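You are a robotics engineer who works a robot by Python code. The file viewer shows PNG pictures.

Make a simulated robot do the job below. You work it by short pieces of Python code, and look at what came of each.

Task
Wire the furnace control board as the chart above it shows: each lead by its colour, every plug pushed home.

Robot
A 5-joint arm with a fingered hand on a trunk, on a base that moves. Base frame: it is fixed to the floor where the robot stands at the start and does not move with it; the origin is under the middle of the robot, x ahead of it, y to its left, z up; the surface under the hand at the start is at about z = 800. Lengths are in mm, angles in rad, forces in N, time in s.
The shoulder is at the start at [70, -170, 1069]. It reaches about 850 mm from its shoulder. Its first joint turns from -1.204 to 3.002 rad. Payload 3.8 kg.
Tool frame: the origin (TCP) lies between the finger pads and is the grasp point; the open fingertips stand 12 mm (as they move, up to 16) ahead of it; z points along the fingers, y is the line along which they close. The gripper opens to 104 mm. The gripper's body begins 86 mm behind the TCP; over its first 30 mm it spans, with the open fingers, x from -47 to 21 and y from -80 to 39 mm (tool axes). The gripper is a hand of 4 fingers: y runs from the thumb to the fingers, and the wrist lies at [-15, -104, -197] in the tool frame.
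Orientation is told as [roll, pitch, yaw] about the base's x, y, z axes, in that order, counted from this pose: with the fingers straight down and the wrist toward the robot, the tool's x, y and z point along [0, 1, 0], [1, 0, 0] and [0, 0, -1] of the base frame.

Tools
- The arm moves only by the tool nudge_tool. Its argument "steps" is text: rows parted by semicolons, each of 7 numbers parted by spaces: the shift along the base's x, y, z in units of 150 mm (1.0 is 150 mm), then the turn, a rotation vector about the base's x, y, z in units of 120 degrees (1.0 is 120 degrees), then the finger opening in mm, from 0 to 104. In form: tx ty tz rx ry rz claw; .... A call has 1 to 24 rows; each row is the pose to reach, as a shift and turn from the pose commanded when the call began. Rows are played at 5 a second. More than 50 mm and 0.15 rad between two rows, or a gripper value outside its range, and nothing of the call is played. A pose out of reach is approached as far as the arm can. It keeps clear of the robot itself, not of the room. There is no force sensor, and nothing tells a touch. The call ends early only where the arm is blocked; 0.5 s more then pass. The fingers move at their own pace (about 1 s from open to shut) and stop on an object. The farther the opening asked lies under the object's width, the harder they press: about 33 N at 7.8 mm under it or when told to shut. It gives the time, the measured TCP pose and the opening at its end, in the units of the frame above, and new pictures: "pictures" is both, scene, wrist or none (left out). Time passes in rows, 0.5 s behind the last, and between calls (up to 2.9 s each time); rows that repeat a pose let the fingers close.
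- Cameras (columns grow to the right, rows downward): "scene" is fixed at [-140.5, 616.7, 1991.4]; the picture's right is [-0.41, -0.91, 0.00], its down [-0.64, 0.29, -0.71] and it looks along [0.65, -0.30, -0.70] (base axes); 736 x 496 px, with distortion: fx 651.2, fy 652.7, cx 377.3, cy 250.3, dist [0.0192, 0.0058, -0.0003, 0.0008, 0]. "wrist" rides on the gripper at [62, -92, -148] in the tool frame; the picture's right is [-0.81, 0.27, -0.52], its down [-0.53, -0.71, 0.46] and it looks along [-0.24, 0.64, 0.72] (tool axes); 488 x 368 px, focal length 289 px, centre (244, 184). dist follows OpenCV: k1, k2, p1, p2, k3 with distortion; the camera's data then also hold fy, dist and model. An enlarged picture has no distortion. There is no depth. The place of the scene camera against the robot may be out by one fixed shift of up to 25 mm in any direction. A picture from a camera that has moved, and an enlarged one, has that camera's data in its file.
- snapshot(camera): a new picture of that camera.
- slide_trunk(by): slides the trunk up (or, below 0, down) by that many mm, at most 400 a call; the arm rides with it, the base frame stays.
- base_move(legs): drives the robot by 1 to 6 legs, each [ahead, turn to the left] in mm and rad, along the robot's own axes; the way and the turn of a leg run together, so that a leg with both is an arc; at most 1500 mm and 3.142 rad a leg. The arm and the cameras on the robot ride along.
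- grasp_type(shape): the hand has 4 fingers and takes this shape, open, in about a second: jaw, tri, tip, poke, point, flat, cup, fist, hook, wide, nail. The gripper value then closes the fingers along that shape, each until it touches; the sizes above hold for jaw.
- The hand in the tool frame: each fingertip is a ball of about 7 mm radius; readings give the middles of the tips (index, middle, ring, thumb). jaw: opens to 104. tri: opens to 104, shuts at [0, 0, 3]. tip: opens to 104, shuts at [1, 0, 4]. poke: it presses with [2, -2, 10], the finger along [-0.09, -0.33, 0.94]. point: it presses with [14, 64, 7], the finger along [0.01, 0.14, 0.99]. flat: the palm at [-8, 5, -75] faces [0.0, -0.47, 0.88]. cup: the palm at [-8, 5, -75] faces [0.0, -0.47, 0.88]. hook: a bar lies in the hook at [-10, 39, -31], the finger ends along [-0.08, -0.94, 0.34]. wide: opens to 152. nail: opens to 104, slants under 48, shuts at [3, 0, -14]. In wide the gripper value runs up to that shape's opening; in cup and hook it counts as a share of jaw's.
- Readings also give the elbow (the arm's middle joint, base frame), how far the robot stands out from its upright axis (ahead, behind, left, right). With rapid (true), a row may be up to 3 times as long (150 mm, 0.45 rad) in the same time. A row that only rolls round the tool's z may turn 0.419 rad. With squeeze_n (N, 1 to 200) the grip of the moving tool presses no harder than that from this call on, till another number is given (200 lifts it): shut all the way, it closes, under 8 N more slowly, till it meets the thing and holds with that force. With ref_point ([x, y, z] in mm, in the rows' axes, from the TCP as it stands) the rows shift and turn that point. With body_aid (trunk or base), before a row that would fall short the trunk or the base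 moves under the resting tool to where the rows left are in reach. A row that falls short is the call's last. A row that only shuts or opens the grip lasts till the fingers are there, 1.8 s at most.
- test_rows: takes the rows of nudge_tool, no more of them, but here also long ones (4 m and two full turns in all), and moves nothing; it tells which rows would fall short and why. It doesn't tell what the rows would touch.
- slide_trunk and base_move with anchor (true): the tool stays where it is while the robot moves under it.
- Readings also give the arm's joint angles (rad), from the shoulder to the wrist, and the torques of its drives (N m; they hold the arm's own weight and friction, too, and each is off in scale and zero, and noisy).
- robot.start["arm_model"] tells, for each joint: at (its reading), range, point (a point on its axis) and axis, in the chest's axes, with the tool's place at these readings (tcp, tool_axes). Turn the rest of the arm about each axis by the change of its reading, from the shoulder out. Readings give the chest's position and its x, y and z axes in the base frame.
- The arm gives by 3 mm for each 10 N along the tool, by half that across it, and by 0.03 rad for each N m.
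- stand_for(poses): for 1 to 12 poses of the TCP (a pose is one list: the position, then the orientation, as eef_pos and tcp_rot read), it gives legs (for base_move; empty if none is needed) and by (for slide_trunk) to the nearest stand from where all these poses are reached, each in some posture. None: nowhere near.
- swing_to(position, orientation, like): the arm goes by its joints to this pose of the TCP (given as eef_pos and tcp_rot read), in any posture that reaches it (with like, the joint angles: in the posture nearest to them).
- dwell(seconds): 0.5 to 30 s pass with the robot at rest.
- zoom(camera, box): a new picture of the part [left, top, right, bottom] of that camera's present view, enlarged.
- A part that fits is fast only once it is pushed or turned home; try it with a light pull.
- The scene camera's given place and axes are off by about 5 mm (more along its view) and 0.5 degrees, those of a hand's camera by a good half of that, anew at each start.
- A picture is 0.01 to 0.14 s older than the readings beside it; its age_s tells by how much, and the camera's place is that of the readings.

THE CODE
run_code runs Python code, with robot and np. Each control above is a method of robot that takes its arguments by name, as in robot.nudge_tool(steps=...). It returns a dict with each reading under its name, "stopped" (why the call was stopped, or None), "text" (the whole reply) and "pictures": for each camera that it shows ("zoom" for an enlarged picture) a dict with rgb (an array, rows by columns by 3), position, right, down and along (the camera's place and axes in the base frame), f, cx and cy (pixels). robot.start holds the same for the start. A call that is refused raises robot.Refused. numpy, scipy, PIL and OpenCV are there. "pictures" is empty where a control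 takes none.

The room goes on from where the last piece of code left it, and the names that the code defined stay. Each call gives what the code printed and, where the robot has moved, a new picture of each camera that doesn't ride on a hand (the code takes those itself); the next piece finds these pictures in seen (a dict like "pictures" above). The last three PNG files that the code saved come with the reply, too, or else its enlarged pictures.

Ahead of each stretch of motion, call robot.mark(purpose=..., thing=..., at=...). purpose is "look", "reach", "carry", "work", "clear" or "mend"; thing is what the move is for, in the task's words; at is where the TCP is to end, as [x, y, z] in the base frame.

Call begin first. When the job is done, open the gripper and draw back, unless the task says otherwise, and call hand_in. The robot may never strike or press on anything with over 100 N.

Request:
begin()

```text
The code runs in /workdir/runs/start0.
clock: 0.0
eef_pos: [572.0, -174.9, 1351.9]
tcp_rot: [0.002, 0.0, 0.001]
opening: 103.7
shape: jaw
fingertips: [[5.7, 58.4, 3.2], [-11.2, 58.9, 3.6], [-28.1, 59.2, -0.1], [-0.6, -58.7, 2.1]]
joint angles: [2.276, 0.033, 0.0, 0.38, 0.0, -2.011, -0.033]
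joint torques: [13.96, -0.28, -1.57, 4.11, -0.17, 0.53, -0.01]
elbow: [310.5, -181.3, 1310.9]
trunk travel left (down, up): [-521.0, 419.0]
robot x, y, heading: [0.8, -4.1, -0.004]
stands out: [648.0, 272.0, 309.0, 309.0]
chest position: [0.8, -0.8, 1068.6]
chest axes: [[1.0, 0.0, -0.0001], [0.0, 1.0, 0.0001], [0.0001, -0.0001, 1.0]]
at 0 s; pictures: scene
```

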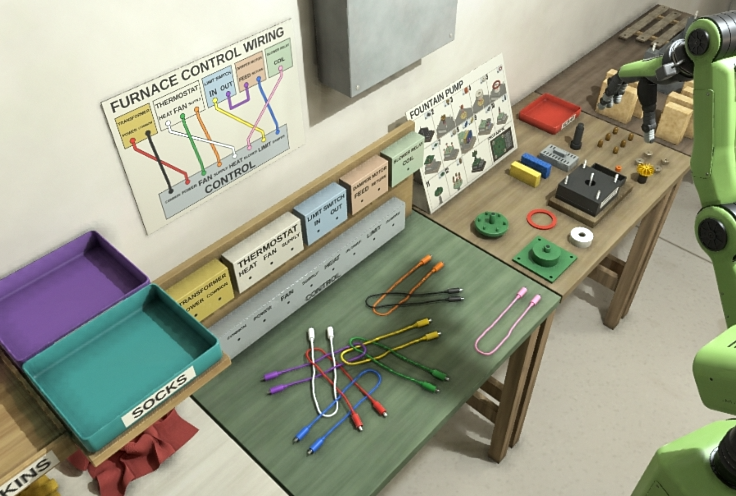

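```python
print(robot.start.keys())
for k,v in robot.start.items():
    if k not in('pictures','text'): print(k,v)
p=robot.start['pictures']['scene']
print({k:v for k,v in p.items() if k!='rgb'})
from PIL import Image
z=robot.zoom(camera='scene',box=[95,10,315,240])
print({k:v for k,v in z['pictures']['zoom'].items() if k!='rgb'}, z['pictures']['zoom']['rgb'].shape)
Image.fromarray(z['pictures']['zoom']['rgb']).save('chart.png')
z=robot.zoom(camera='scene',box=[160,120,440,380])
Image.fromarray(z['pictures']['zoom']['rgb']).save('board.png')
z=robot.zoom(camera='scene',box=[250,240,560,470])
Image.fromarray(z['pictures']['zoom']['rgb']).save('leads.png')
```

```text
dict_keys(['stopped', 'text', 'clock', 'eef_pos', 'tcp_rot', 'opening', 'shape', 'fingertips', 'joint angles', 'joint torques', 'elbow', 'trunk travel left (down, up)', 'robot x, y, heading', 'stands out', 'chest position', 'chest axes', 'pictures', 'arm_model'])
stopped None
clock 0.0
eef_pos [572.0, -174.9, 1351.9]
tcp_rot [0.002, 0.0, 0.001]
opening 103.7
shape jaw
fingertips [[5.7, 58.4, 3.2], [-11.2, 58.9, 3.6], [-28.1, 59.2, -0.1], [-0.6, -58.7, 2.1]]
joint angles [2.276, 0.033, 0.0, 0.38, 0.0, -2.011, -0.033]
joint torques [13.96, -0.28, -1.57, 4.11, -0.17, 0.53, -0.01]
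elbow [310.5, -181.3, 1310.9]
trunk travel left (down, up) [-521.0, 419.0]
robot x, y, heading [0.8, -4.1, -0.004]
stands out [648.0, 272.0, 309.0, 309.0]
chest position [0.8, -0.8, 1068.6]
chest axes [[1.0, 0.0, -0.0001], [0.0, 1.0, 0.0001], [0.0001, -0.0001, 1.0]]
arm_model {'at': [2.27591, 0.03334, 0.0, 0.37978, 0.0, -2.0101, -0.03334], 'range': [[-1.15192, 2.96706], [-0.40143, 2.56563], [0.0, 0.0], [0.03491, 2.51327], [0.0, 0.0], [-2.00713, 2.00713], [-3.00197, 3.00197]], 'point': [[69.9, -100.3, 0.1], [69.9, -169.4, 0.1], [147.5, -172.8, 66.1], [309.1, -180.7, 242.6], [377.7, -183.9, 309.0], [467.6, -189.9, 479.4], [500.7, -189.8, 435.4]], 'axis': [[0.0, -1.0, 0.0001], [0.6482, -0.0001, -0.7615], [0.0, 0.0, 0.0], [-0.0254, -0.9994, -0.0215], [0.0, 0.0, 0.0], [-0.0254, -0.9994, -0.0215], [0.6019, 0.0019, -0.7986]], 'slides': [False, False, False, False, False, False, False], 'tcp': [572.0, -174.4, 282.1], 'tool_axes': [[-0.0012, 1.0, 0.0015], [1.0, 0.0012, 0.0001], [0.0, 0.0015, -1.0]]}
{'position': array([-140.5,  616.7, 1991.4]), 'right': array([-0.4142, -0.9102,  0.    ]), 'down': array([-0.6384,  0.2905, -0.7127]), 'along': array([ 0.6487, -0.2952, -0.7014]), 'f': 651.2, 'cx': 377.3, 'cy': 250.3, 'fy': 652.7, 'dist': array([ 0.0192,  0.0058, -0.0003,  0.0008,  0.    ]), 'model': 'radial', 'age_s': 0.041}
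{'position': array([-140.5,  616.7, 1991.4]), 'right': array([-0.4142, -0.9102,  0.    ]), 'down': array([-0.6384,  0.2905, -0.7127]), 'along': array([ 0.6487, -0.2952, -0.7014]), 'f': 1420.8, 'cx': 742.9, 'cy': 521.4, 'age_s': 0.041} (499, 736, 3)
at 0 s; pictures: chart.png, board.png, leads.png
```

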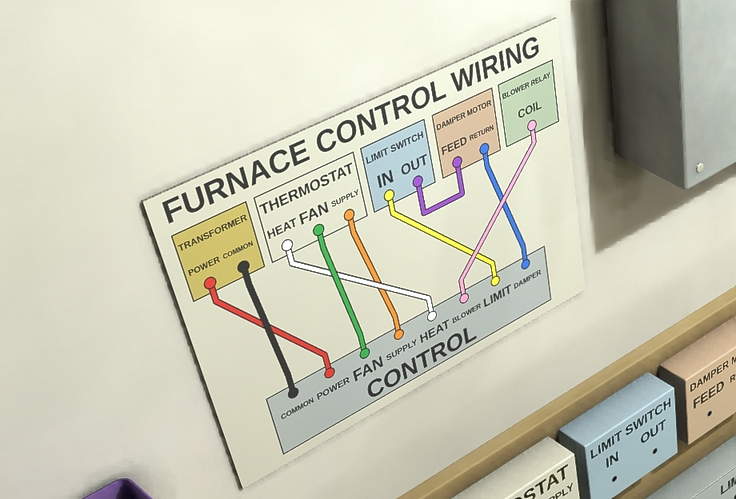

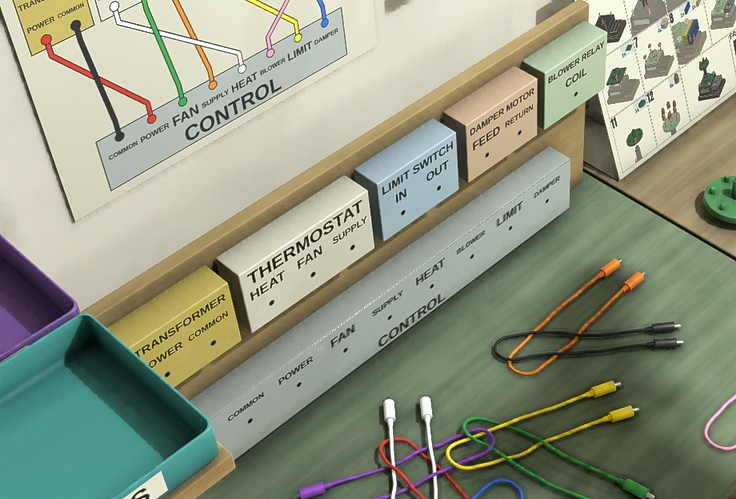

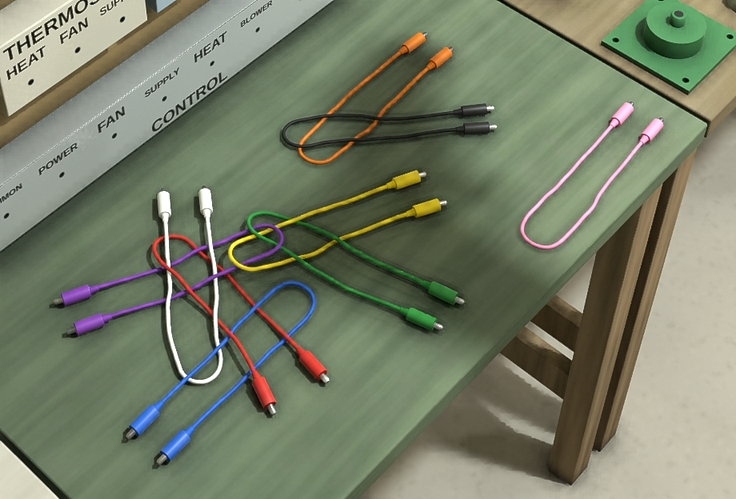

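```python
print(robot.start['text'])
w=robot.snapshot(camera='wrist')
print(w['text'])
pw=w['pictures']['wrist']
print({k:v for k,v in pw.items() if k!='rgb'})
Image.fromarray(pw['rgb']).resize((976,736),Image.LANCZOS).save('w.png')
z=robot.zoom(camera='scene',box=[250,310,410,460])
Image.fromarray(z['pictures']['zoom']['rgb']).save('a.png')
z=robot.zoom(camera='scene',box=[330,245,480,400])
Image.fromarray(z['pictures']['zoom']['rgb']).save('b.png')
```

```text
clock: 0.0
eef_pos: [572.0, -174.9, 1351.9]
tcp_rot: [0.002, 0.0, 0.001]
opening: 103.7
shape: jaw
fingertips: [[5.7, 58.4, 3.2], [-11.2, 58.9, 3.6], [-28.1, 59.2, -0.1], [-0.6, -58.7, 2.1]]
joint angles: [2.276, 0.033, 0.0, 0.38, 0.0, -2.011, -0.033]
joint torques: [13.96, -0.28, -1.57, 4.11, -0.17, 0.53, -0.01]
elbow: [310.5, -181.3, 1310.9]
trunk travel left (down, up): [-521.0, 419.0]
robot x, y, heading: [0.8, -4.1, -0.004]
stands out: [648.0, 272.0, 309.0, 309.0]
chest position: [0.8, -0.8, 1068.6]
chest axes: [[1.0, 0.0, -0.0001], [0.0, 1.0, 0.0001], [0.0001, -0.0001, 1.0]]
taken
{'position': array([ 481.4, -114.3, 1499.4]), 'right': array([ 0.2754, -0.8112,  0.5157]), 'down': array([-0.713 , -0.5323, -0.4565]), 'along': array([ 0.6449, -0.2419, -0.7249]), 'f': 288.9, 'cx': 244.0, 'cy': 184.0, 'age_s': 0.034}
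at 0 s; pictures: w.png, a.png, b.png
```

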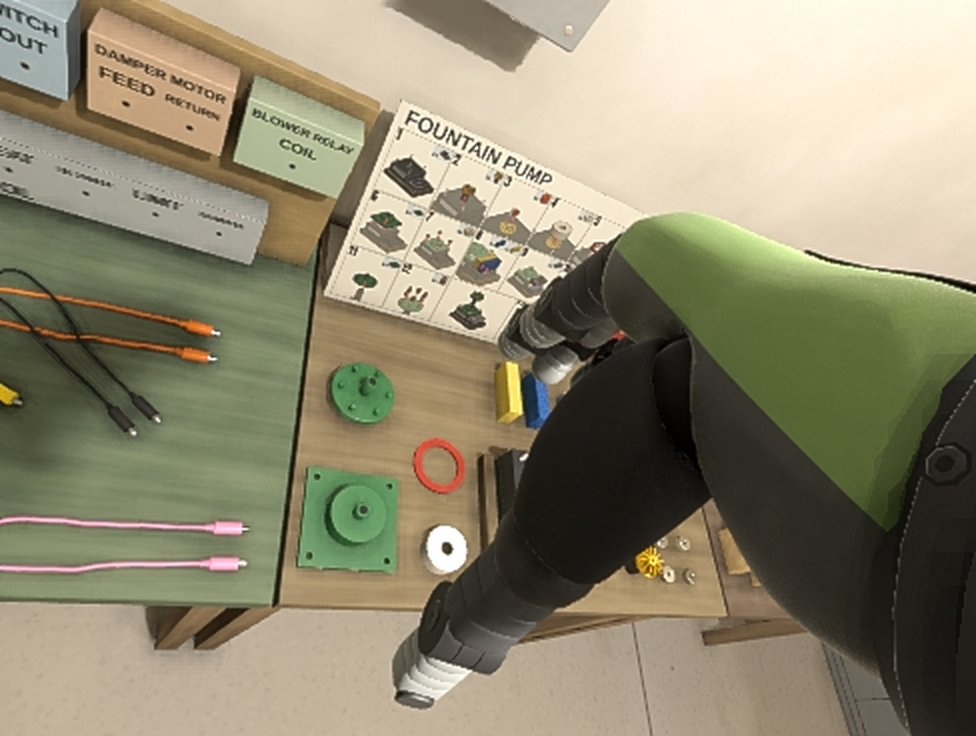

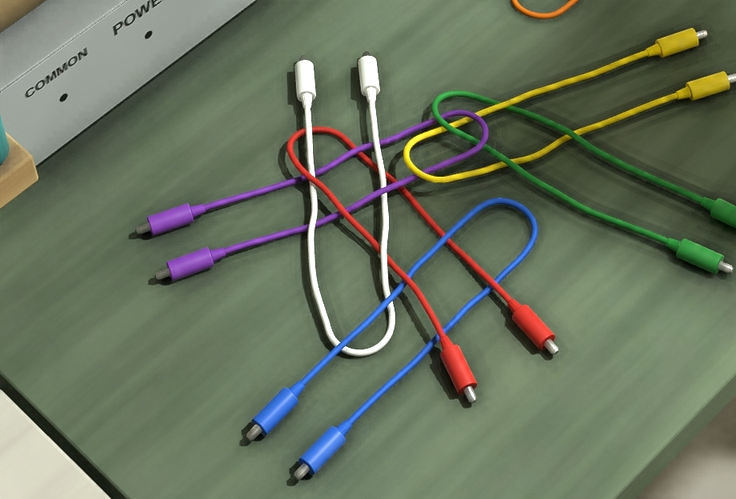

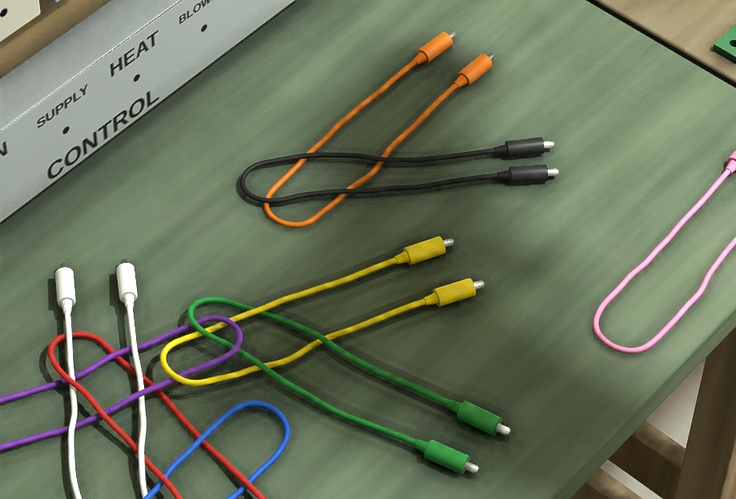

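```python
import cv2, pickle
from scipy.spatial.transform import Rotation as Rot
from scipy.optimize import least_squares
np.set_printoptions(precision=3,suppress=True,linewidth=160)
def camR(c):
    M=np.array([c['right'],c['down'],c['along']],float)
    U,_,Vt=np.linalg.svd(M); return U@Vt
def ray(c,u,v):
    fy=c.get('fy',c['f'])
    if 'dist' in c and c['dist'] is not None:
        K=np.array([[c['f'],0,c['cx']],[0,fy,c['cy']],[0,0,1.]])
        x,y=cv2.undistortPoints(np.array([[[u,v]]],float),K,np.array(c['dist'],float))[0,0]
    else: x,y=(u-c['cx'])/c['f'],(v-c['cy'])/fy
    d=camR(c).T@np.array([x,y,1.]); return np.array(c['position'],float),d/np.linalg.norm(d)
def proj(c,P):
    P=np.atleast_2d(np.array(P,float)); q=(P-np.array(c['position']))@camR(c).T
    fy=c.get('fy',c['f'])
    if 'dist' in c and c['dist'] is not None:
        K=np.array([[c['f'],0,c['cx']],[0,fy,c['cy']],[0,0,1.]])
        o=cv2.projectPoints(q,np.zeros(3),np.zeros(3),K,np.array(c['dist'],float))[0][:,0]
    else: o=np.c_[q[:,0]/q[:,2]*c['f']+c['cx'],q[:,1]/q[:,2]*fy+c['cy']]
    return o[0] if len(o)==1 else o
def onplane(c,u,v,val,ax=2):
    o,d=ray(c,u,v); return o+d*(val-o[ax])/d[ax]
def tri(rs):
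    A=np.zeros((3,3));b=np.zeros(3)
    for o,d in rs:
        M=np.eye(3)-np.outer(d,d);A+=M;b+=M@o
    P=np.linalg.solve(A,b)
    return P,[float(np.linalg.norm(np.cross(P-o,d))) for o,d in rs]
def zoom(cam,box,name=None):
    z=robot.zoom(camera=cam,box=[int(b) for b in box])['pictures']['zoom']
    if name: Image.fromarray(z['rgb']).save(name)
    return z
S0=robot.start['pictures']['scene']; W0=pw
zs1=zoom('scene',[310,135,433,218],'a.png')
zs2=zoom('scene',[310,195,433,278],'b.png')
zw1=zoom('wrist',[0,0,190,143],'c.png')
for z in (zs1,zs2,zw1): print({k:v for k,v in z.items() if k!='rgb'},z['rgb'].shape)
```

```text
{'position': array([-140.5,  616.7, 1991.4]), 'right': array([-0.414, -0.91 ,  0.   ]), 'down': array([-0.638,  0.29 , -0.713]), 'along': array([ 0.649, -0.295, -0.701]), 'f': 3898.6, 'cx': 402.6, 'cy': 689.9, 'age_s': 0.041} (499, 736, 3)
{'position': array([-140.5,  616.7, 1991.4]), 'right': array([-0.414, -0.91 ,  0.   ]), 'down': array([-0.638,  0.29 , -0.713]), 'along': array([ 0.649, -0.295, -0.701]), 'f': 3898.6, 'cx': 402.6, 'cy': 332.0, 'age_s': 0.041} (499, 736, 3)
{'position': array([ 481.4, -114.3, 1499.4]), 'right': array([ 0.275, -0.811,  0.516]), 'down': array([-0.713, -0.532, -0.457]), 'along': array([ 0.645, -0.242, -0.725]), 'f': 742.0, 'cx': 626.7, 'cy': 472.6, 'age_s': 0.034} (368, 488, 3)
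at 0 s; pictures: a.png, b.png, c.png
```

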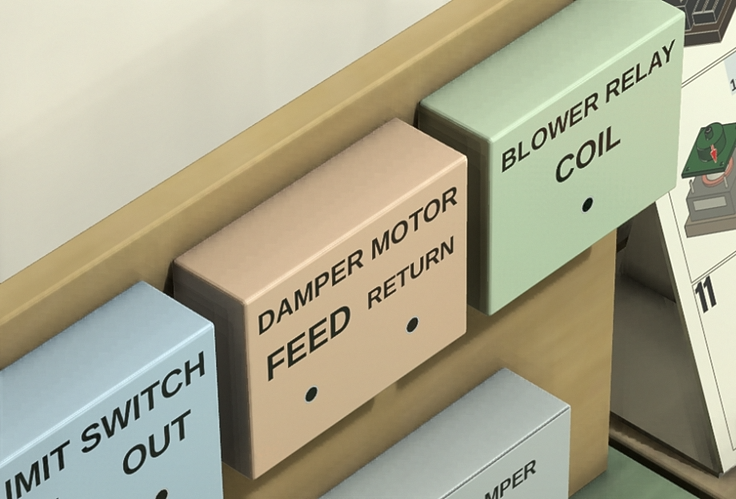

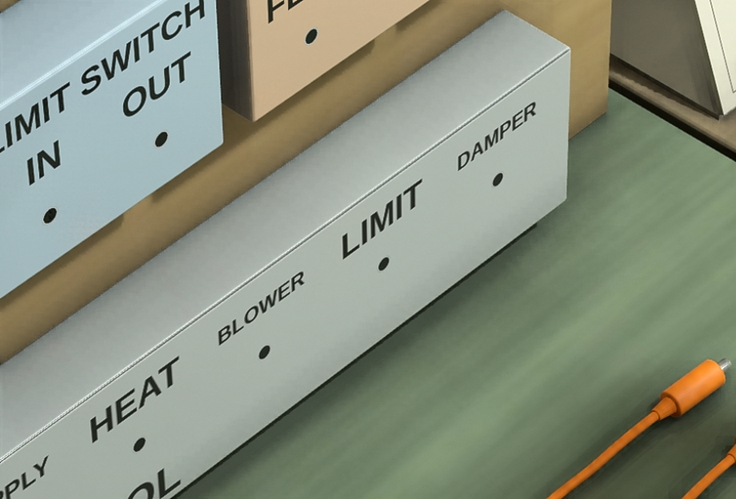

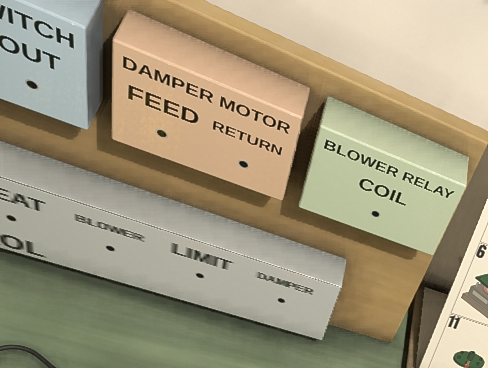

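```python
def dark(c,u,v,r=12):
    g=c['rgb'].astype(float).mean(2); u0,v0=int(round(u)),int(round(v))
    p=g[v0-r:v0+r+1,u0-r:u0+r+1]
    bg=np.median(np.r_[p[0],p[-1],p[:,0],p[:,-1]]); mn=p.min()
    w=np.clip((bg-p)/(bg-mn)-0.25,0,0.5)
    from scipy import ndimage as ni
    lab,n=ni.label(w>0); 
    # nearest blob
    best=None
    for i in range(1,n+1):
        cy,cx=ni.center_of_mass(w*(lab==i)); d=np.hypot(cx-r,cy-r)-0.05*(lab==i).sum()
        if best is None or d<best[0]: best=(d,cx,cy,(lab==i).sum())
    return u0-r+best[1],v0-r+best[2]
obs={'COIL':((zs1,587,205),(zw1,375,213)),'RETURN':((zs1,412,325),(zw1,243,164)),'FEED':((zs1,311,394),(zw1,162,133)),
'OUT':((zs2,161,139),(zw1,32,85)),'cDAMPER':((zs2,498,180),(zw1,281,300)),'cLIMIT':((zs2,384,264),(zw1,200,275)),'cBLOWER':((zs2,264,352),(zw1,110,248)),'cHEAT':((zs2,139,444),(zw1,11,217))}
for k,((c1,u1,v1),(c2,u2,v2)) in obs.items():
    a=dark(c1,u1,v1);b=dark(c2,u2,v2,7)
    print(k,np.round(a,1),np.round(b,1),*tri([ray(c1,*a),ray(c2,*b)]))
zs3=zoom('scene',[220,215,343,298],'a.png')
zs4=zoom('scene',[175,270,298,353],'b.png')
zw2=zoom('wrist',[0,120,150,300],'c.png')
```

```text
COIL [587.1 204.3] [375.  213.5] [ 984.983   24.295 1025.848] [5.661116366167427, 5.661116366167418]
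RETURN [412.  324.4] [243.  163.7] [ 947.339  119.953 1023.696] [5.92762259643783, 5.927622596437988]
FEED [310.9 393.8] [161.2 133. ] [ 926.465  172.468 1022.639] [6.0285655851931566, 6.028565585193506]
OUT [160.8 138.9] [31.6 84.3] [ 896.79   246.978 1021.212] [6.184069556310741, 6.184069556310949]
cDAMPER [497.4 179.1] [280.8 300. ] [967.453  71.644 876.593] [6.776735849263622, 6.776735849263769]
cLIMIT [383.3 263.5] [199.4 275.2] [941.374 136.857 875.302] [6.884449991402878, 6.8844499914028034]
cBLOWER [264.  351.8] [109.8 247.9] [915.142 202.233 874.086] [7.002826602381897, 7.0028266023820676]
cHEAT [139.  444.2] [ 10.9 217.8] [888.808 267.72  873.   ] [7.096677003823207, 7.096677003823469]
at 0 s; pictures: a.png, b.png, c.png
```

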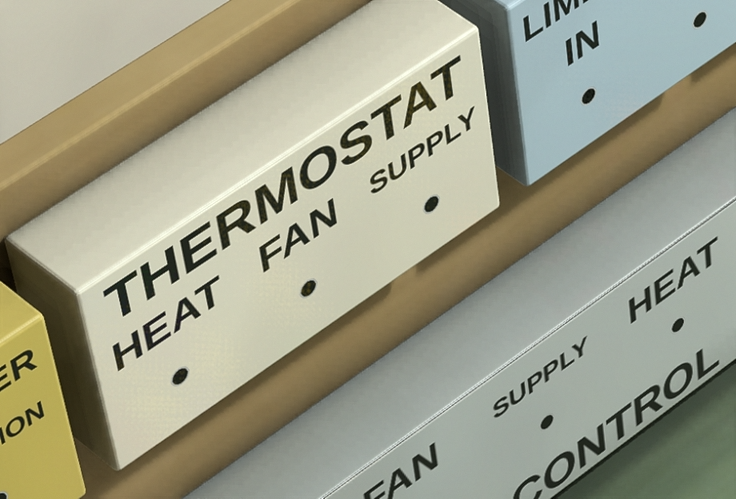

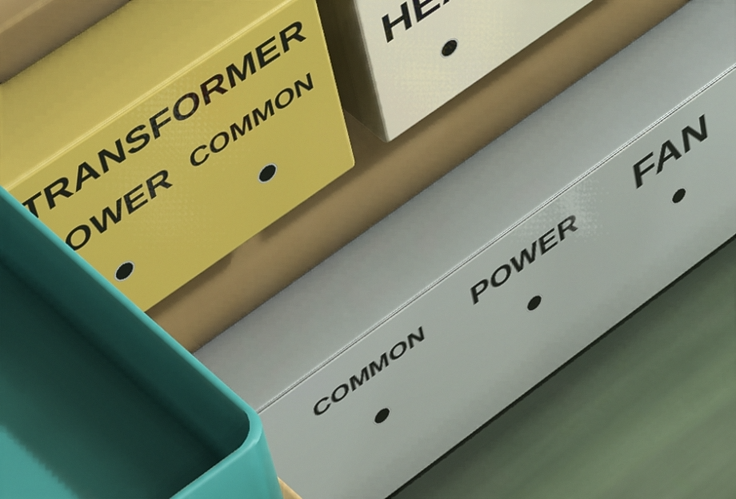

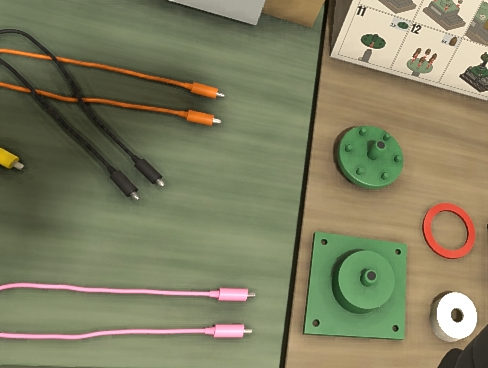

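```python
for s in ["0 0.5 0 0 0 0 104","0 0 0 0 0 0.1 104","0 0 0 0.1 0 0 104","0 0 0 0.02 0 0 104","0 0 -1 0 0 0 104","0 1.5 -2 0 0 0 104", "0 -1.5 -2 0 0 0 104"]:
    r=robot.test_rows(steps=s); print(s,'->',r['text'],'\n')
print(r.keys())
zp=[zoom('scene',b) for b in ([410,245,533,328],)]
Image.fromarray(zp[0]['rgb']).save('a.png')
z=zoom('scene',[280,385,403,468],'b.png'); zp.append(z)
Image.fromarray(S0['rgb']).resize((1472,992),Image.LANCZOS).save('c.png')
```

```text
0 0.5 0 0 0 0 104 -> every row is in reach
fingertips at the last pose, as now bent (base frame): [[630.0, -94.0, 1348.0], [631.0, -111.0, 1347.0], [631.0, -128.0, 1351.0], [513.0, -100.0, 1349.0]] 

0 0 0 0 0 0.1 104 -> would fall short: row 1 (row 1: joint 3 at its end (1 is at the shoulder); short by 1.0 mm and 0.175 rad; no clear posture reaches the last pose from here; with body_aid the robot looks for a place from which the rows are in reach)
fingertips at the last pose, as now bent (base frame): [[628.0, -157.0, 1348.0], [632.0, -174.0, 1347.0], [636.0, -190.0, 1351.0], [514.0, -188.0, 1349.0]] 

0 0 0 0.1 0 0 104 -> would fall short: row 1 (row 1: joint 3 at its end (1 is at the shoulder); short by 2.0 mm and 0.192 rad; no clear posture reaches the last pose from here; with body_aid the robot looks for a place from which the rows are in reach)
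fingertips at the last pose, as now bent (base frame): [[630.0, -169.0, 1349.0], [631.0, -185.0, 1345.0], [631.0, -203.0, 1345.0], [513.0, -175.0, 1349.0]] 

0 0 0 0.02 0 0 104 -> every row is in reach
fingertips at the last pose, as now bent (base frame): [[630.0, -169.0, 1348.0], [631.0, -186.0, 1346.0], [631.0, -203.0, 1350.0], [513.0, -175.0, 1349.0]] 

0 0 -1 0 0 0 104 -> would fall short: row 1 (row 1: joint 4 at its end (1 is at the shoulder); short by 148.0 mm and 0.0 rad; the last pose is in reach with the trunk moved by -150.0 mm; with body_aid the robot looks for a place from which the rows are in reach)
fingertips at the last pose, as now bent (base frame): [[630.0, -169.0, 1198.0], [631.0, -186.0, 1197.0], [631.0, -203.0, 1201.0], [513.0, -175.0, 1199.0]] 

0 1.5 -2 0 0 0 104 -> would fall short: row 1 (row 1: joint 4 at its end (1 is at the shoulder); short by 372.0 mm and 0.0 rad; no clear posture reaches the last pose from here; with body_aid the robot looks for a place from which the rows are in reach)
fingertips at the last pose, as now bent (base frame): [[630.0, 56.0, 1048.0], [631.0, 39.0, 1047.0], [631.0, 22.0, 1051.0], [513.0, 50.0, 1049.0]] 

0 -1.5 -2 0 0 0 104 -> would fall short: row 1 (row 1: joint 4 at its end (1 is at the shoulder); short by 372.0 mm and 0.0 rad; no clear posture reaches the last pose from here; with body_aid the robot looks for a place from which the rows are in reach)
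fingertips at the last pose, as now bent (base frame): [[630.0, -394.0, 1048.0], [631.0, -411.0, 1047.0], [631.0, -428.0, 1051.0], [513.0, -400.0, 1049.0]] 

dict_keys(['stopped', 'text', 'would fall short', 'fingertips at the last pose, as now bent (base frame)', 'pictures'])
at 0 s; pictures: scene, a.png, b.png, c.png
```

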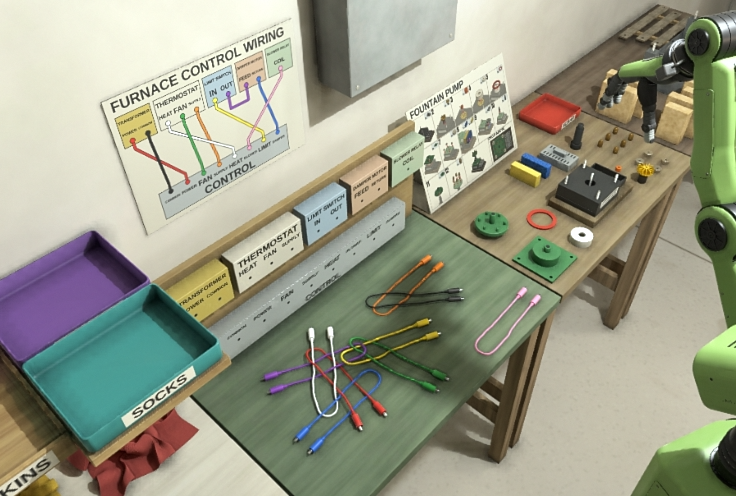

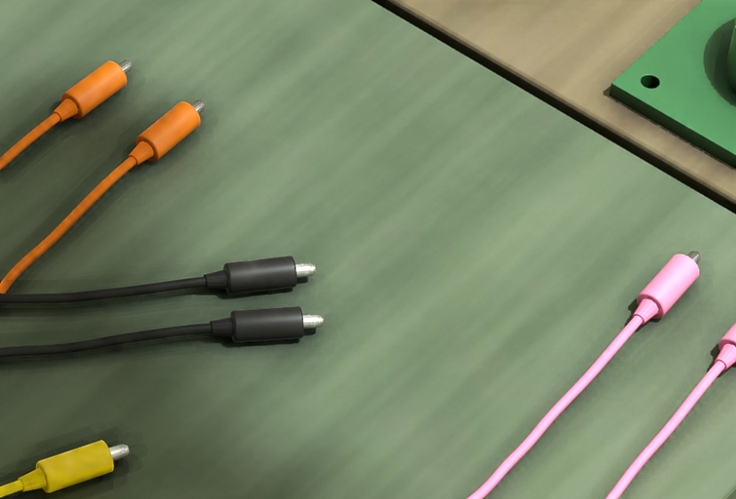

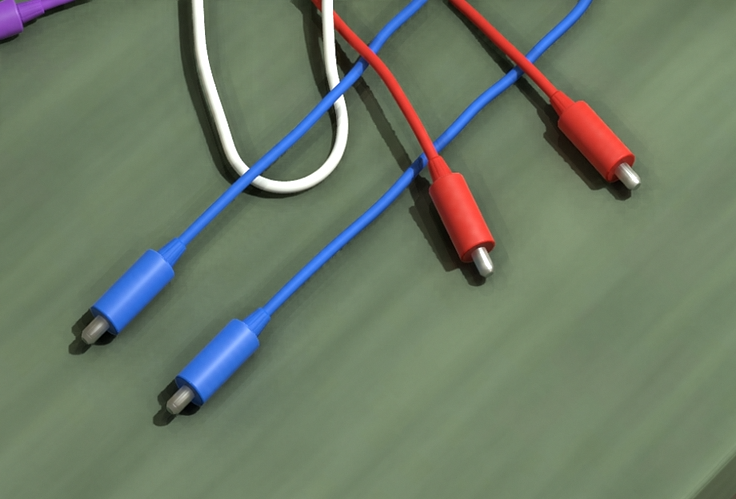

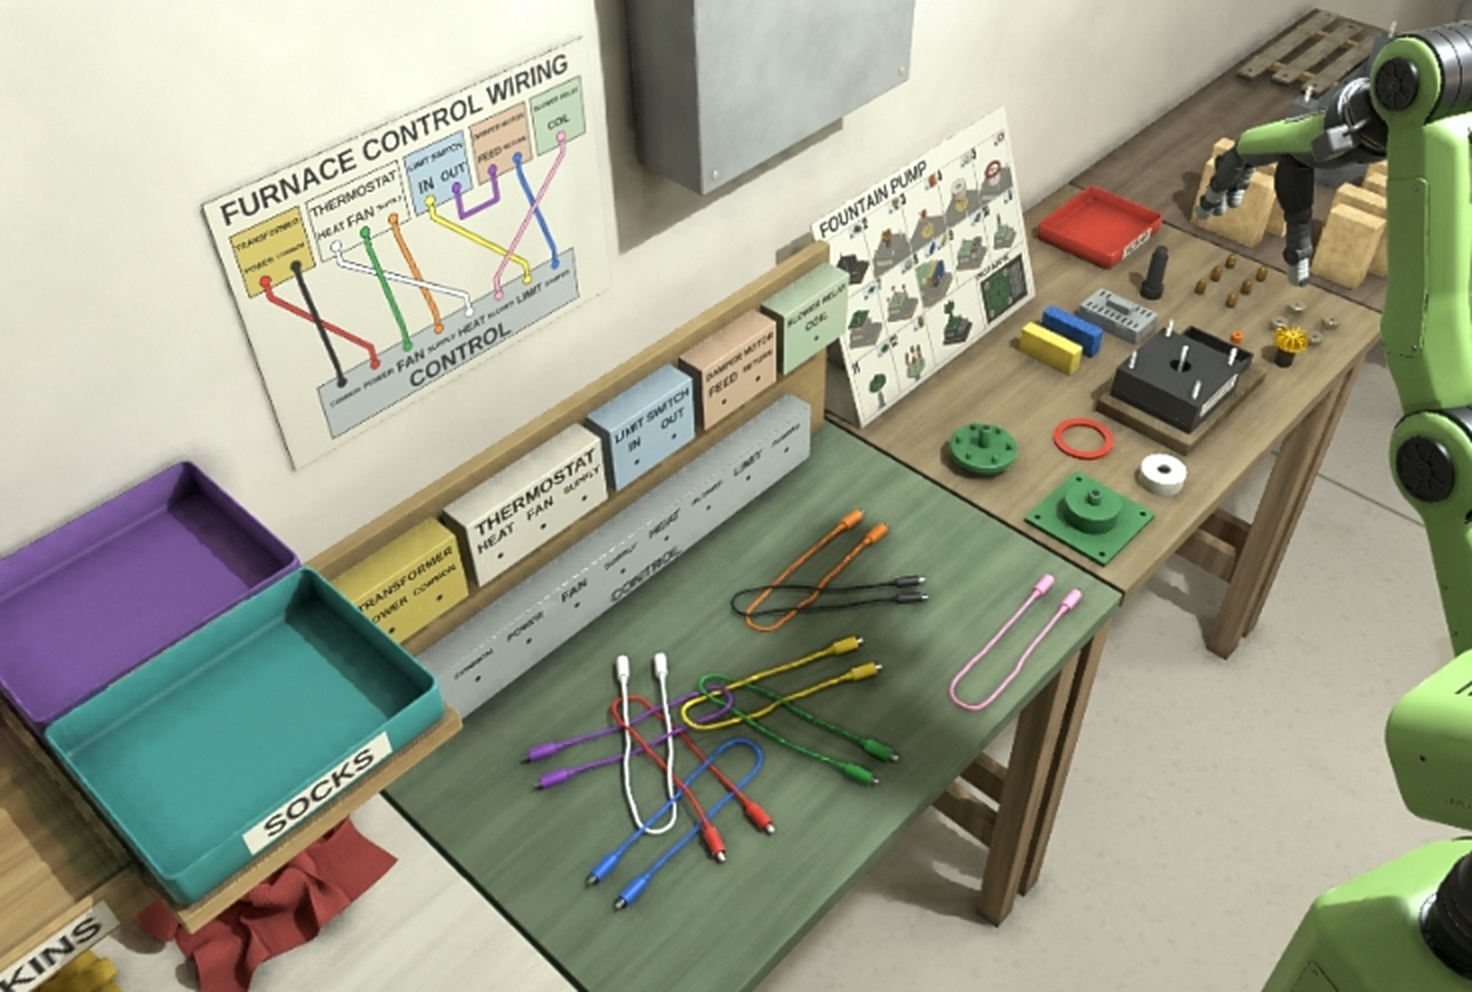

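```python
AM=robot.start['arm_model']
JI=[0,1,3,5,6]
Q0=np.array(AM['at'])[JI]; QR=np.array(AM['range'])[JI]; JP=np.array(AM['point'])[JI]; JA=np.array(AM['axis'])[JI]; JA/=np.linalg.norm(JA,axis=1)[:,None]
T0=np.array(AM['tcp']); R0=np.array(AM['tool_axes']).T
U,_,Vt=np.linalg.svd(R0);R0=U@Vt
def rod(a,t):
    K=np.array([[0,-a[2],a[1]],[a[2],0,-a[0]],[-a[1],a[0],0]]);return np.eye(3)+np.sin(t)*K+(1-np.cos(t))*K@K
def fk(q,full=False):
    R=np.eye(3);t=np.zeros(3);pts=[];axs=[]
    for i in range(5):
        pts.append(R@JP[i]+t);axs.append(R@JA[i])
        Ri=rod(JA[i],q[i]-Q0[i]); t=R@(JP[i]-Ri@JP[i])+t; R=R@Ri
    if full: return R@T0+t,R@R0,np.array(pts),np.array(axs)
    return R@T0+t,R@R0
p,R,pts,axs=fk(np.zeros(5),True)
print('zero pose');print(p);print(R);print(pts);print(axs)
RB=np.array([[0,1,0],[1,0,0],[0,0,-1.]]).T
def rpy2R(r): return Rot.from_euler('xyz',r).as_matrix()@RB
def R2rpy(R): return Rot.from_matrix(R@RB.T).as_euler('xyz')
# pin tips common to both cameras
print('orange1',tri([ray(zp[0],130,65),ray(zw2,224,96)]))
print('orange2',tri([ray(zp[0],203,104),ray(zw2,221,122)]))
print('black1',tri([ray(zp[0],316,269),ray(zw2,163,185)]))
print('black2',tri([ray(zp[0],324,320),ray(zw2,138,199)]))
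print('yellow1',tri([ray(zp[0],129,450),ray(zw2,24,168)]))
print('pink1',tri([ray(zp[0],699,253),ray(zw2,255,295)]))
th=np.arctan2(0.372,0.928)
def tb(P): return np.array([P[0]*np.cos(th)+P[1]*np.sin(th),-P[0]*np.sin(th)+P[1]*np.cos(th),P[2]])
for n,(u,v) in dict(frontright=(1120,594),front2=(735,990),left1=(385,793),left2=(580,990),backright=(828,418)).items():
    print(n,tb(onplane(S0,u/2,v/2,800)))
print(tb([967,71.6,876]),tb([888.8,267.7,873]),tb([985,24.3,1025]),tb([896.8,247,1021]))
```

```text
zero pose
[  34.585 -154.487 -843.397]
[[ 0.     0.799 -0.602]
 [ 1.    -0.    -0.   ]
 [-0.    -0.602 -0.799]]
[[  69.9   -100.3      0.1  ]
 [  69.895 -169.4      0.111]
 [  99.536 -169.441 -339.406]
 [  69.911 -169.55  -622.961]
 [  69.874 -169.561 -678.021]]
[[ 0. -1.  0.]
 [-1. -0. -0.]
 [ 0. -1.  0.]
 [ 0. -1.  0.]
 [ 0. -0. -1.]]
orange1 (array([879.901,   4.259, 816.822]), [7.282089796558349, 7.282089796558505])
orange2 (array([846.896, -12.567, 816.719]), [7.662294283119234, 7.662294283119118])
black1 (array([745.863,  -8.343, 816.388]), [8.150070176034408, 8.15007017603453])
black2 (array([720.714,   2.135, 815.544]), [7.770022952423203, 7.770022952422864])
yellow1 (array([696.443, 102.966, 812.25 ]), [7.99871582776769, 7.998715827767844])
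pink1 (array([ 688.368, -153.64 ,  815.326]), [7.788193599958442, 7.788193599958277])
frontright [ 503.321 -440.294  800.   ]
front2 [495.422 236.679 800.   ]
left1 [914.073 339.166 800.   ]
left2 [601.124 337.539 800.   ]
backright [ 974.373 -439.729  800.   ]
[ 924.211 -293.343  876.   ] [924.591 -82.226 873.   ] [ 923.319 -343.944 1025.   ] [ 924.314 -104.416 1021.   ]
at 0 s; pictures: none, as the robot has not moved
```

```python
zh=zoom('scene',[570,10,736,160],'a.png')
zoom('scene',[0,220,280,496],'b.png')
zoom('scene',[560,200,736,496],'c.png')
st=robot.start
Rt=rpy2R(st['tcp_rot']);Pt=np.array(st['eef_pos'])
for f in st['fingertips']: print(proj(zh,Pt+Rt@np.array(f)))
print('cam',proj(zh,W0['position']),'wrist',proj(zh,Pt+Rt@np.array([-15,-104,-197])))
```

```text
[206.732 314.547]
[231.099 307.793]
[257.365 294.73 ]
[362.947 423.787]
cam [398.812 213.198] wrist [592.135  87.399]
at 0 s; pictures: a.png, b.png, c.png
```

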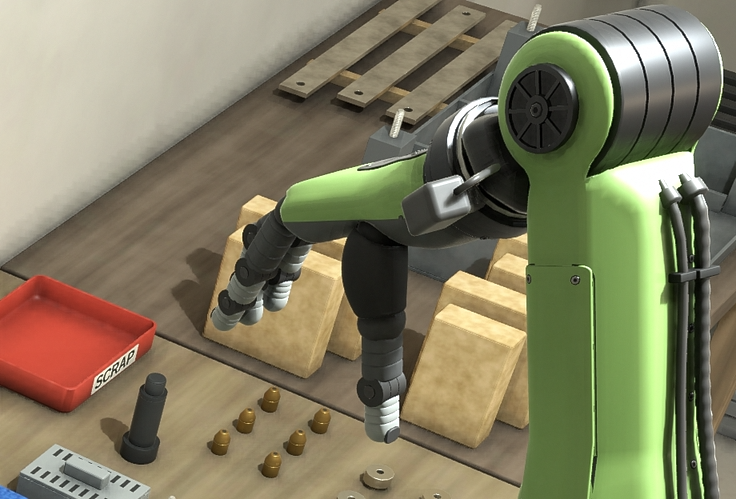

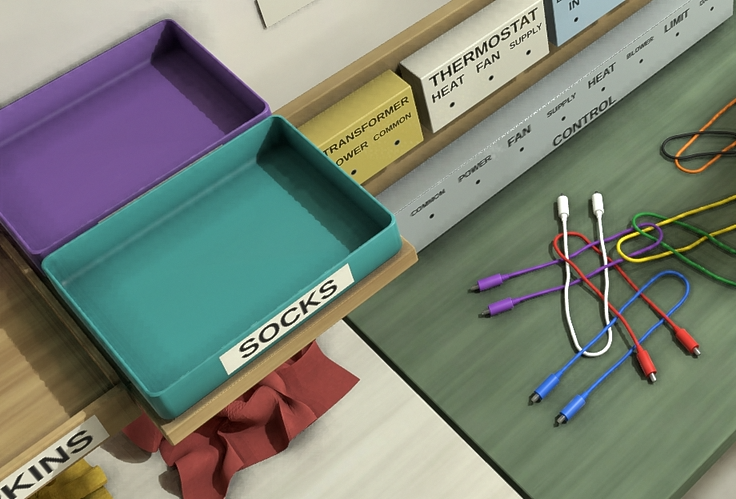

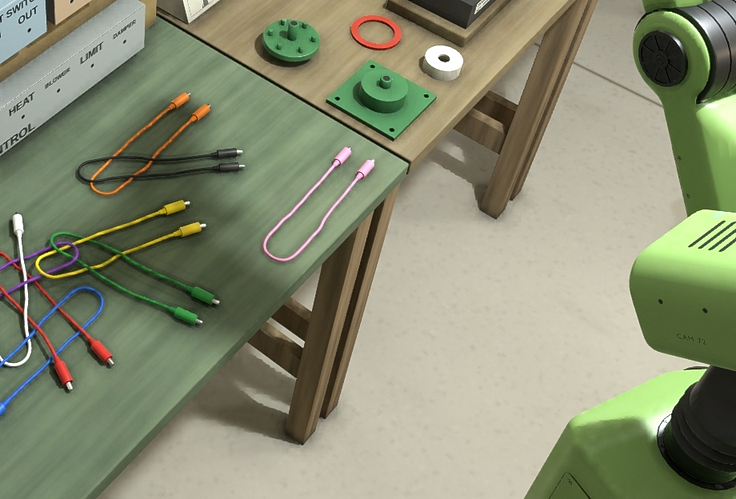

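```python
zA=zoom('scene',[255,315,378,398],'a.png')
zB=zoom('scene',[400,310,523,393],'b.png')
zC=zoom('scene',[440,275,563,358],'c.png')
SK=['tPOWER','tCOMMON','hHEAT','hFAN','hSUPPLY','IN','OUT','FEED','RETURN','COIL','cCOMMON','cPOWER','cFAN','cSUPPLY','cHEAT','cBLOWER','cLIMIT','cDAMPER']
sobs={'tPOWER':(zs4,125,271),'tCOMMON':(zs4,267,173),'hHEAT':(zs3,180,376),'hFAN':(zs3,308,288),'hSUPPLY':(zs3,432,204),'IN':(zs2,50,215),'OUT':(zs2,161,139),'FEED':(zs1,311,394),'RETURN':(zs1,412,325),'COIL':(zs1,587,205),
'cCOMMON':(zs4,382,415),'cPOWER':(zs4,534,303),'cFAN':(zs4,679,196),'cSUPPLY':(zs3,546,422),'cHEAT':(zs2,139,444),'cBLOWER':(zs2,264,352),'cLIMIT':(zs2,384,264),'cDAMPER':(zs2,498,180)}
def nrm(c,u,v):  # normalized camera coords
    o,d=ray(c,u,v); q=camR(c)@d; return q[:2]/q[2]
SN={k:nrm(c,*dark(c,u,v)) for k,(c,u,v) in sobs.items()}
for k in SK:
    o=np.array(S0['position']);d=camR(S0).T@np.r_[SN[k],1]
    n=np.array([np.cos(th),np.sin(th),0]); P=o+d*(924-o@n)/(d@n); print(k,tb(P))
```

```text
tPOWER [ 924.     276.207 1004.948]
tCOMMON [ 924.     218.621 1005.921]
hHEAT [ 924.     141.453 1007.657]
hFAN [ 924.      84.167 1008.704]
hSUPPLY [ 924.      26.902 1009.653]
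IN [ 924.     -49.968 1011.096]
OUT [ 924.    -106.961 1012.134]
FEED [ 924.    -187.5   1013.626]
RETURN [ 924.    -244.285 1014.675]
COIL [ 924.    -347.938 1016.532]
cCOMMON [924.    198.662 855.712]
cPOWER [924.    127.317 857.194]
cFAN [924.     56.169 858.737]
cSUPPLY [924.    -14.736 860.59 ]
cHEAT [924.    -85.763 861.862]
cBLOWER [ 924.    -156.564  863.23 ]
cLIMIT [ 924.    -227.222  864.698]
cDAMPER [ 924.    -297.738  866.114]
at 0 s; pictures: a.png, b.png, c.png
```

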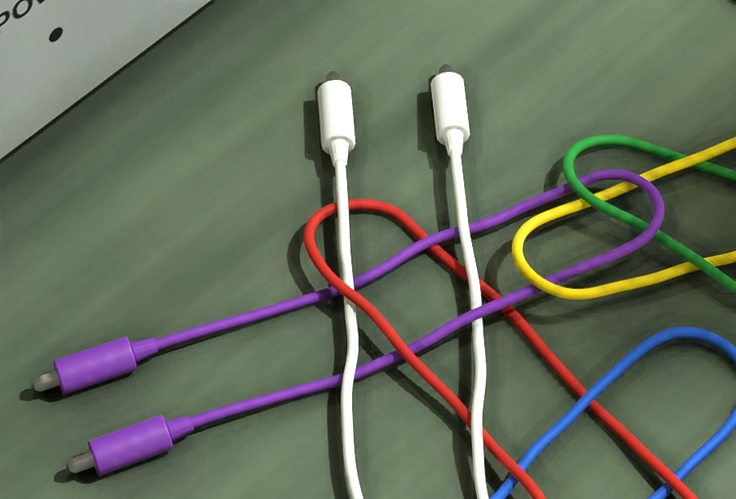

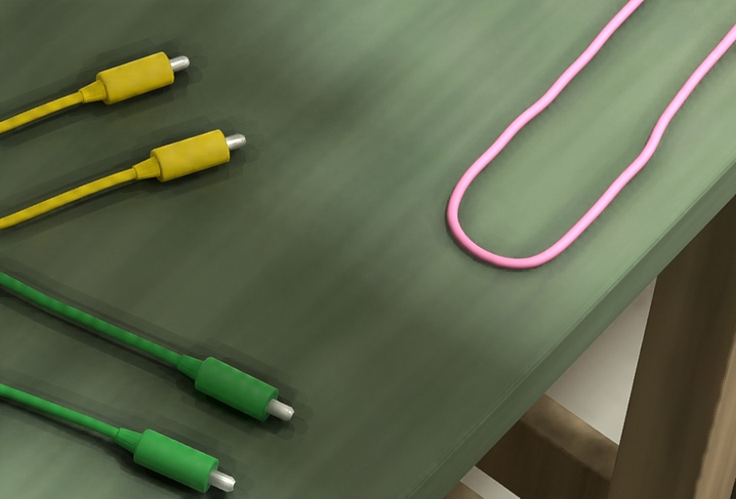

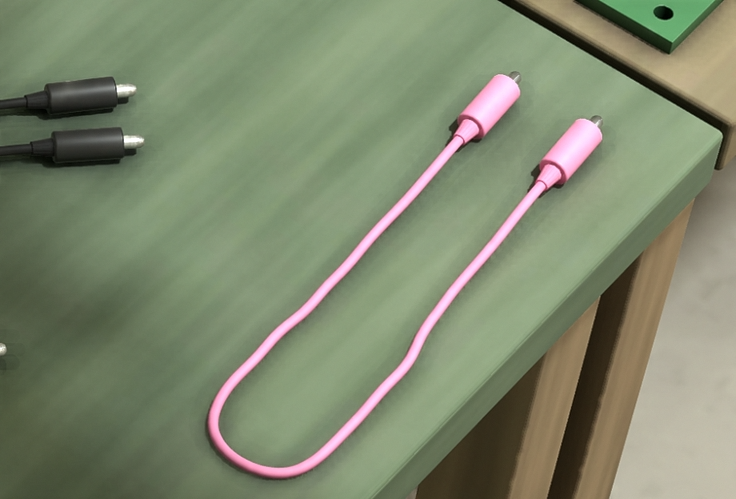

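```python
# wrist observation store: list of (camera dict (no rgb), name, normalized xy)
WOBS=[]
def strip(c): return {k:v for k,v in c.items() if k!='rgb'}
for k,((c1,u1,v1),(c2,u2,v2)) in obs.items():
    WOBS.append((strip(c2),k,nrm(c2,*dark(c2,u2,v2,7))))
pins={'o1':((zp[0],129,65),(zw2,223,96)),'o2':((zp[0],202,104),(zw2,220,122)),'k1':((zp[0],315,269),(zw2,162,185)),'k2':((zp[0],323,320),(zw2,137,198)),'y1':((zp[0],128,450),(zw2,23,168)),'p1':((zC,519,74),(zw2,255,295)),'p2':((zC,600,118),(zw2,252,331))}
tipsS=[(zh,222,318),(zh,382,428)]; tipsP=[Pt+Rt@np.array(st['fingertips'][0]),Pt+Rt@np.array(st['fingertips'][3])]
def corr(c,d):
    # d: 3 pos (camera axes), 3 rot (camera axes)
    R=camR(c); R2=Rot.from_rotvec(d[3:6]).as_matrix()@R
    return np.array(c['position'])+R.T@d[:3],R2
def sock_from(x):
    t,u0,zt,zb=x[12:16]; n=np.array([np.cos(t),np.sin(t),0]); l=np.array([-np.sin(t),np.cos(t),0])
    out={}
    for i,k in enumerate(SK):
        if i<10: out[k]=n*u0+l*x[16+i]+[0,0,zt]
        else: out[k]=n*(u0+x[28])+l*(x[26]-x[27]*(i-10))+[0,0,zb]
    return out
def pn(o,R,P): q=R@(P-o); return q[:2]/q[2]
def resid(x):
    r=[x[:3]/12,x[3:6]/0.006,x[6:9]/2.5,x[9:12]/0.0035,[x[28]/3]]
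    o,R=corr(S0,x[:6]); S=sock_from(x)
    for k in SK: r.append((pn(o,R,S[k])-SN[k])*3900/0.7)
    for c,k,xy in WOBS:
        o2,R2=corr(c,x[6:12]); r.append((pn(o2,R2,S[k])-xy)*289/0.3)
    for (c,u,v),P in zip(tipsS,tipsP): r.append((pn(o,R,P)-nrm(c,u,v))*2900/4)
    for i,(k,(a,b)) in enumerate(pins.items()):
        P=np.r_[x[30+2*i:32+2*i],x[29]]
        r.append((pn(o,R,P)-nrm(*a))*3900/2); o2,R2=corr(b[0],x[6:12]); r.append((pn(o2,R2,P)-nrm(*b))*289/0.6)
    return np.concatenate(r)
x0=np.r_[np.zeros(12),th,924,1020,872,[276,218,141,84,27,-50,-107,-187,-244,-348],198,70.7,0,812,np.concatenate([onplane(*a,812)[:2] for a,b in pins.values()])]
sol=least_squares(resid,x0,x_scale='jac'); X=sol.x
sd=np.sqrt(np.diag(np.linalg.inv(sol.jac.T@sol.jac)))
print(sol.cost,len(sol.fun)); print(X[:30]); print(sd[:30])
def fixS(c):
    o,R=corr(c,X[:6]); d=dict(c); d.update(position=o,right=R[0],down=R[1],along=R[2]); return d
def fixW(c):
    o,R=corr(c,X[6:12]); d=dict(c); d.update(position=o,right=R[0],down=R[1],along=R[2]); return d
th=X[12]
# plugs: (camera, front-of-body px, rear-of-body px) approx on axis
PL={'orange1':(zp[0],(119,73),(72,106)),'orange2':(zp[0],(193,112),(146,149)),'black1':(zp[0],(295,271),(226,278)),'black2':(zp[0],(302,322),(232,327)),
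'pink1':(zC,(508,85),(471,127)),'pink2':(zC,(590,130),(552,173)),'yellow1':(zB,(168,68),(102,88)),'yellow2':(zB,(224,146),(157,166)),
'green1':(zB,(271,405),(203,374)),'green2':(zB,(209,476),(141,446)),'red1':(zp[1],(619,168),(573,113)),'red2':(zp[1],(477,248),(446,184)),
'blue1':(zp[1],(105,319),(161,262)),'blue2':(zp[1],(190,390),(246,332)),'purple1':(zA,(58,377),(131,353)),'purple2':(zA,(93,459),(167,433)),'white1':(zA,(334,88),(338,145)),'white2':(zA,(448,81),(453,137))}
ZP=X[29]
PLUG={}
for k,(c,f,b) in PL.items():
    F=onplane(fixS(c),*f,ZP);B=onplane(fixS(c),*b,ZP); d=tb(F)-tb(B)
    PLUG[k]=((F+B)/2,np.arctan2((F-B)[1],(F-B)[0]))
    print(k,tb((F+B)/2),round(np.degrees(np.arctan2(d[1],d[0]))),round(np.linalg.norm(d),1))
for n,(u,v) in dict(frontright=(1120,594),front2=(735,990),left1=(385,793),left2=(580,990),backright=(828,418)).items():
    print(n,tb(onplane(fixS(S0),u/2,v/2,ZP-7)))
```

```text
3.749310048794189 97
[  -3.295   -4.665    2.798   -0.001    0.005   -0.005    0.017    1.897   -0.371    0.002    0.001    0.001    0.393  931.924 1017.441  868.659  270.89
  213.455  136.227   78.844   21.423  -55.861 -113.306 -194.525 -251.94  -356.963  194.492   71.32     0.287  810.775]
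[5.92  3.697 9.98  0.003 0.004 0.003 1.876 1.927 2.323 0.003 0.003 0.003 0.004 6.092 5.497 7.152 5.908 5.447 4.887 4.528 4.23  3.949 3.864 3.859 3.982 4.445
 5.412 0.756 0.764 7.535]
orange1 [ 824.156 -310.789  810.775] -94 28.7
orange2 [ 785.649 -313.25   810.775] -92 30.2
black1 [ 706.995 -275.023  810.775] -130 28.5
black2 [ 688.373 -255.584  810.775] -132 28.4
pink1 [ 582.04  -382.079  810.775] -86 29.2
pink2 [ 544.344 -383.699  810.775] -87 29.6
yellow1 [ 697.935 -147.703  810.775] -116 27.9
yellow2 [ 657.779 -132.882  810.775] -117 27.8
green1 [577.615 -62.188 810.775] -167 27.3
green2 [574.591 -23.56  810.775] -165 26.7
red1 [617.122  86.136 810.775] 169 27.1
red2 [630.786 138.995 810.775] 157 27.1
blue1 [692.232 234.388 810.775] 94 27.3
blue2 [652.188 232.757 810.775] 94 27.2
purple1 [844.64  187.721 810.775] 65 27.3
purple2 [808.897 201.576 810.775] 66 27.4
white1 [863.898  50.734 810.775] -40 27.8
white2 [834.235  18.441 810.775] -40 27.4
frontright [ 509.023 -438.188  803.775]
front2 [510.14  235.101 803.775]
left1 [931.264 331.766 803.775]
left2 [617.307 334.287 803.775]
backright [ 980.075 -445.591  803.775]
at 0 s; pictures: none, as the robot has not moved
```

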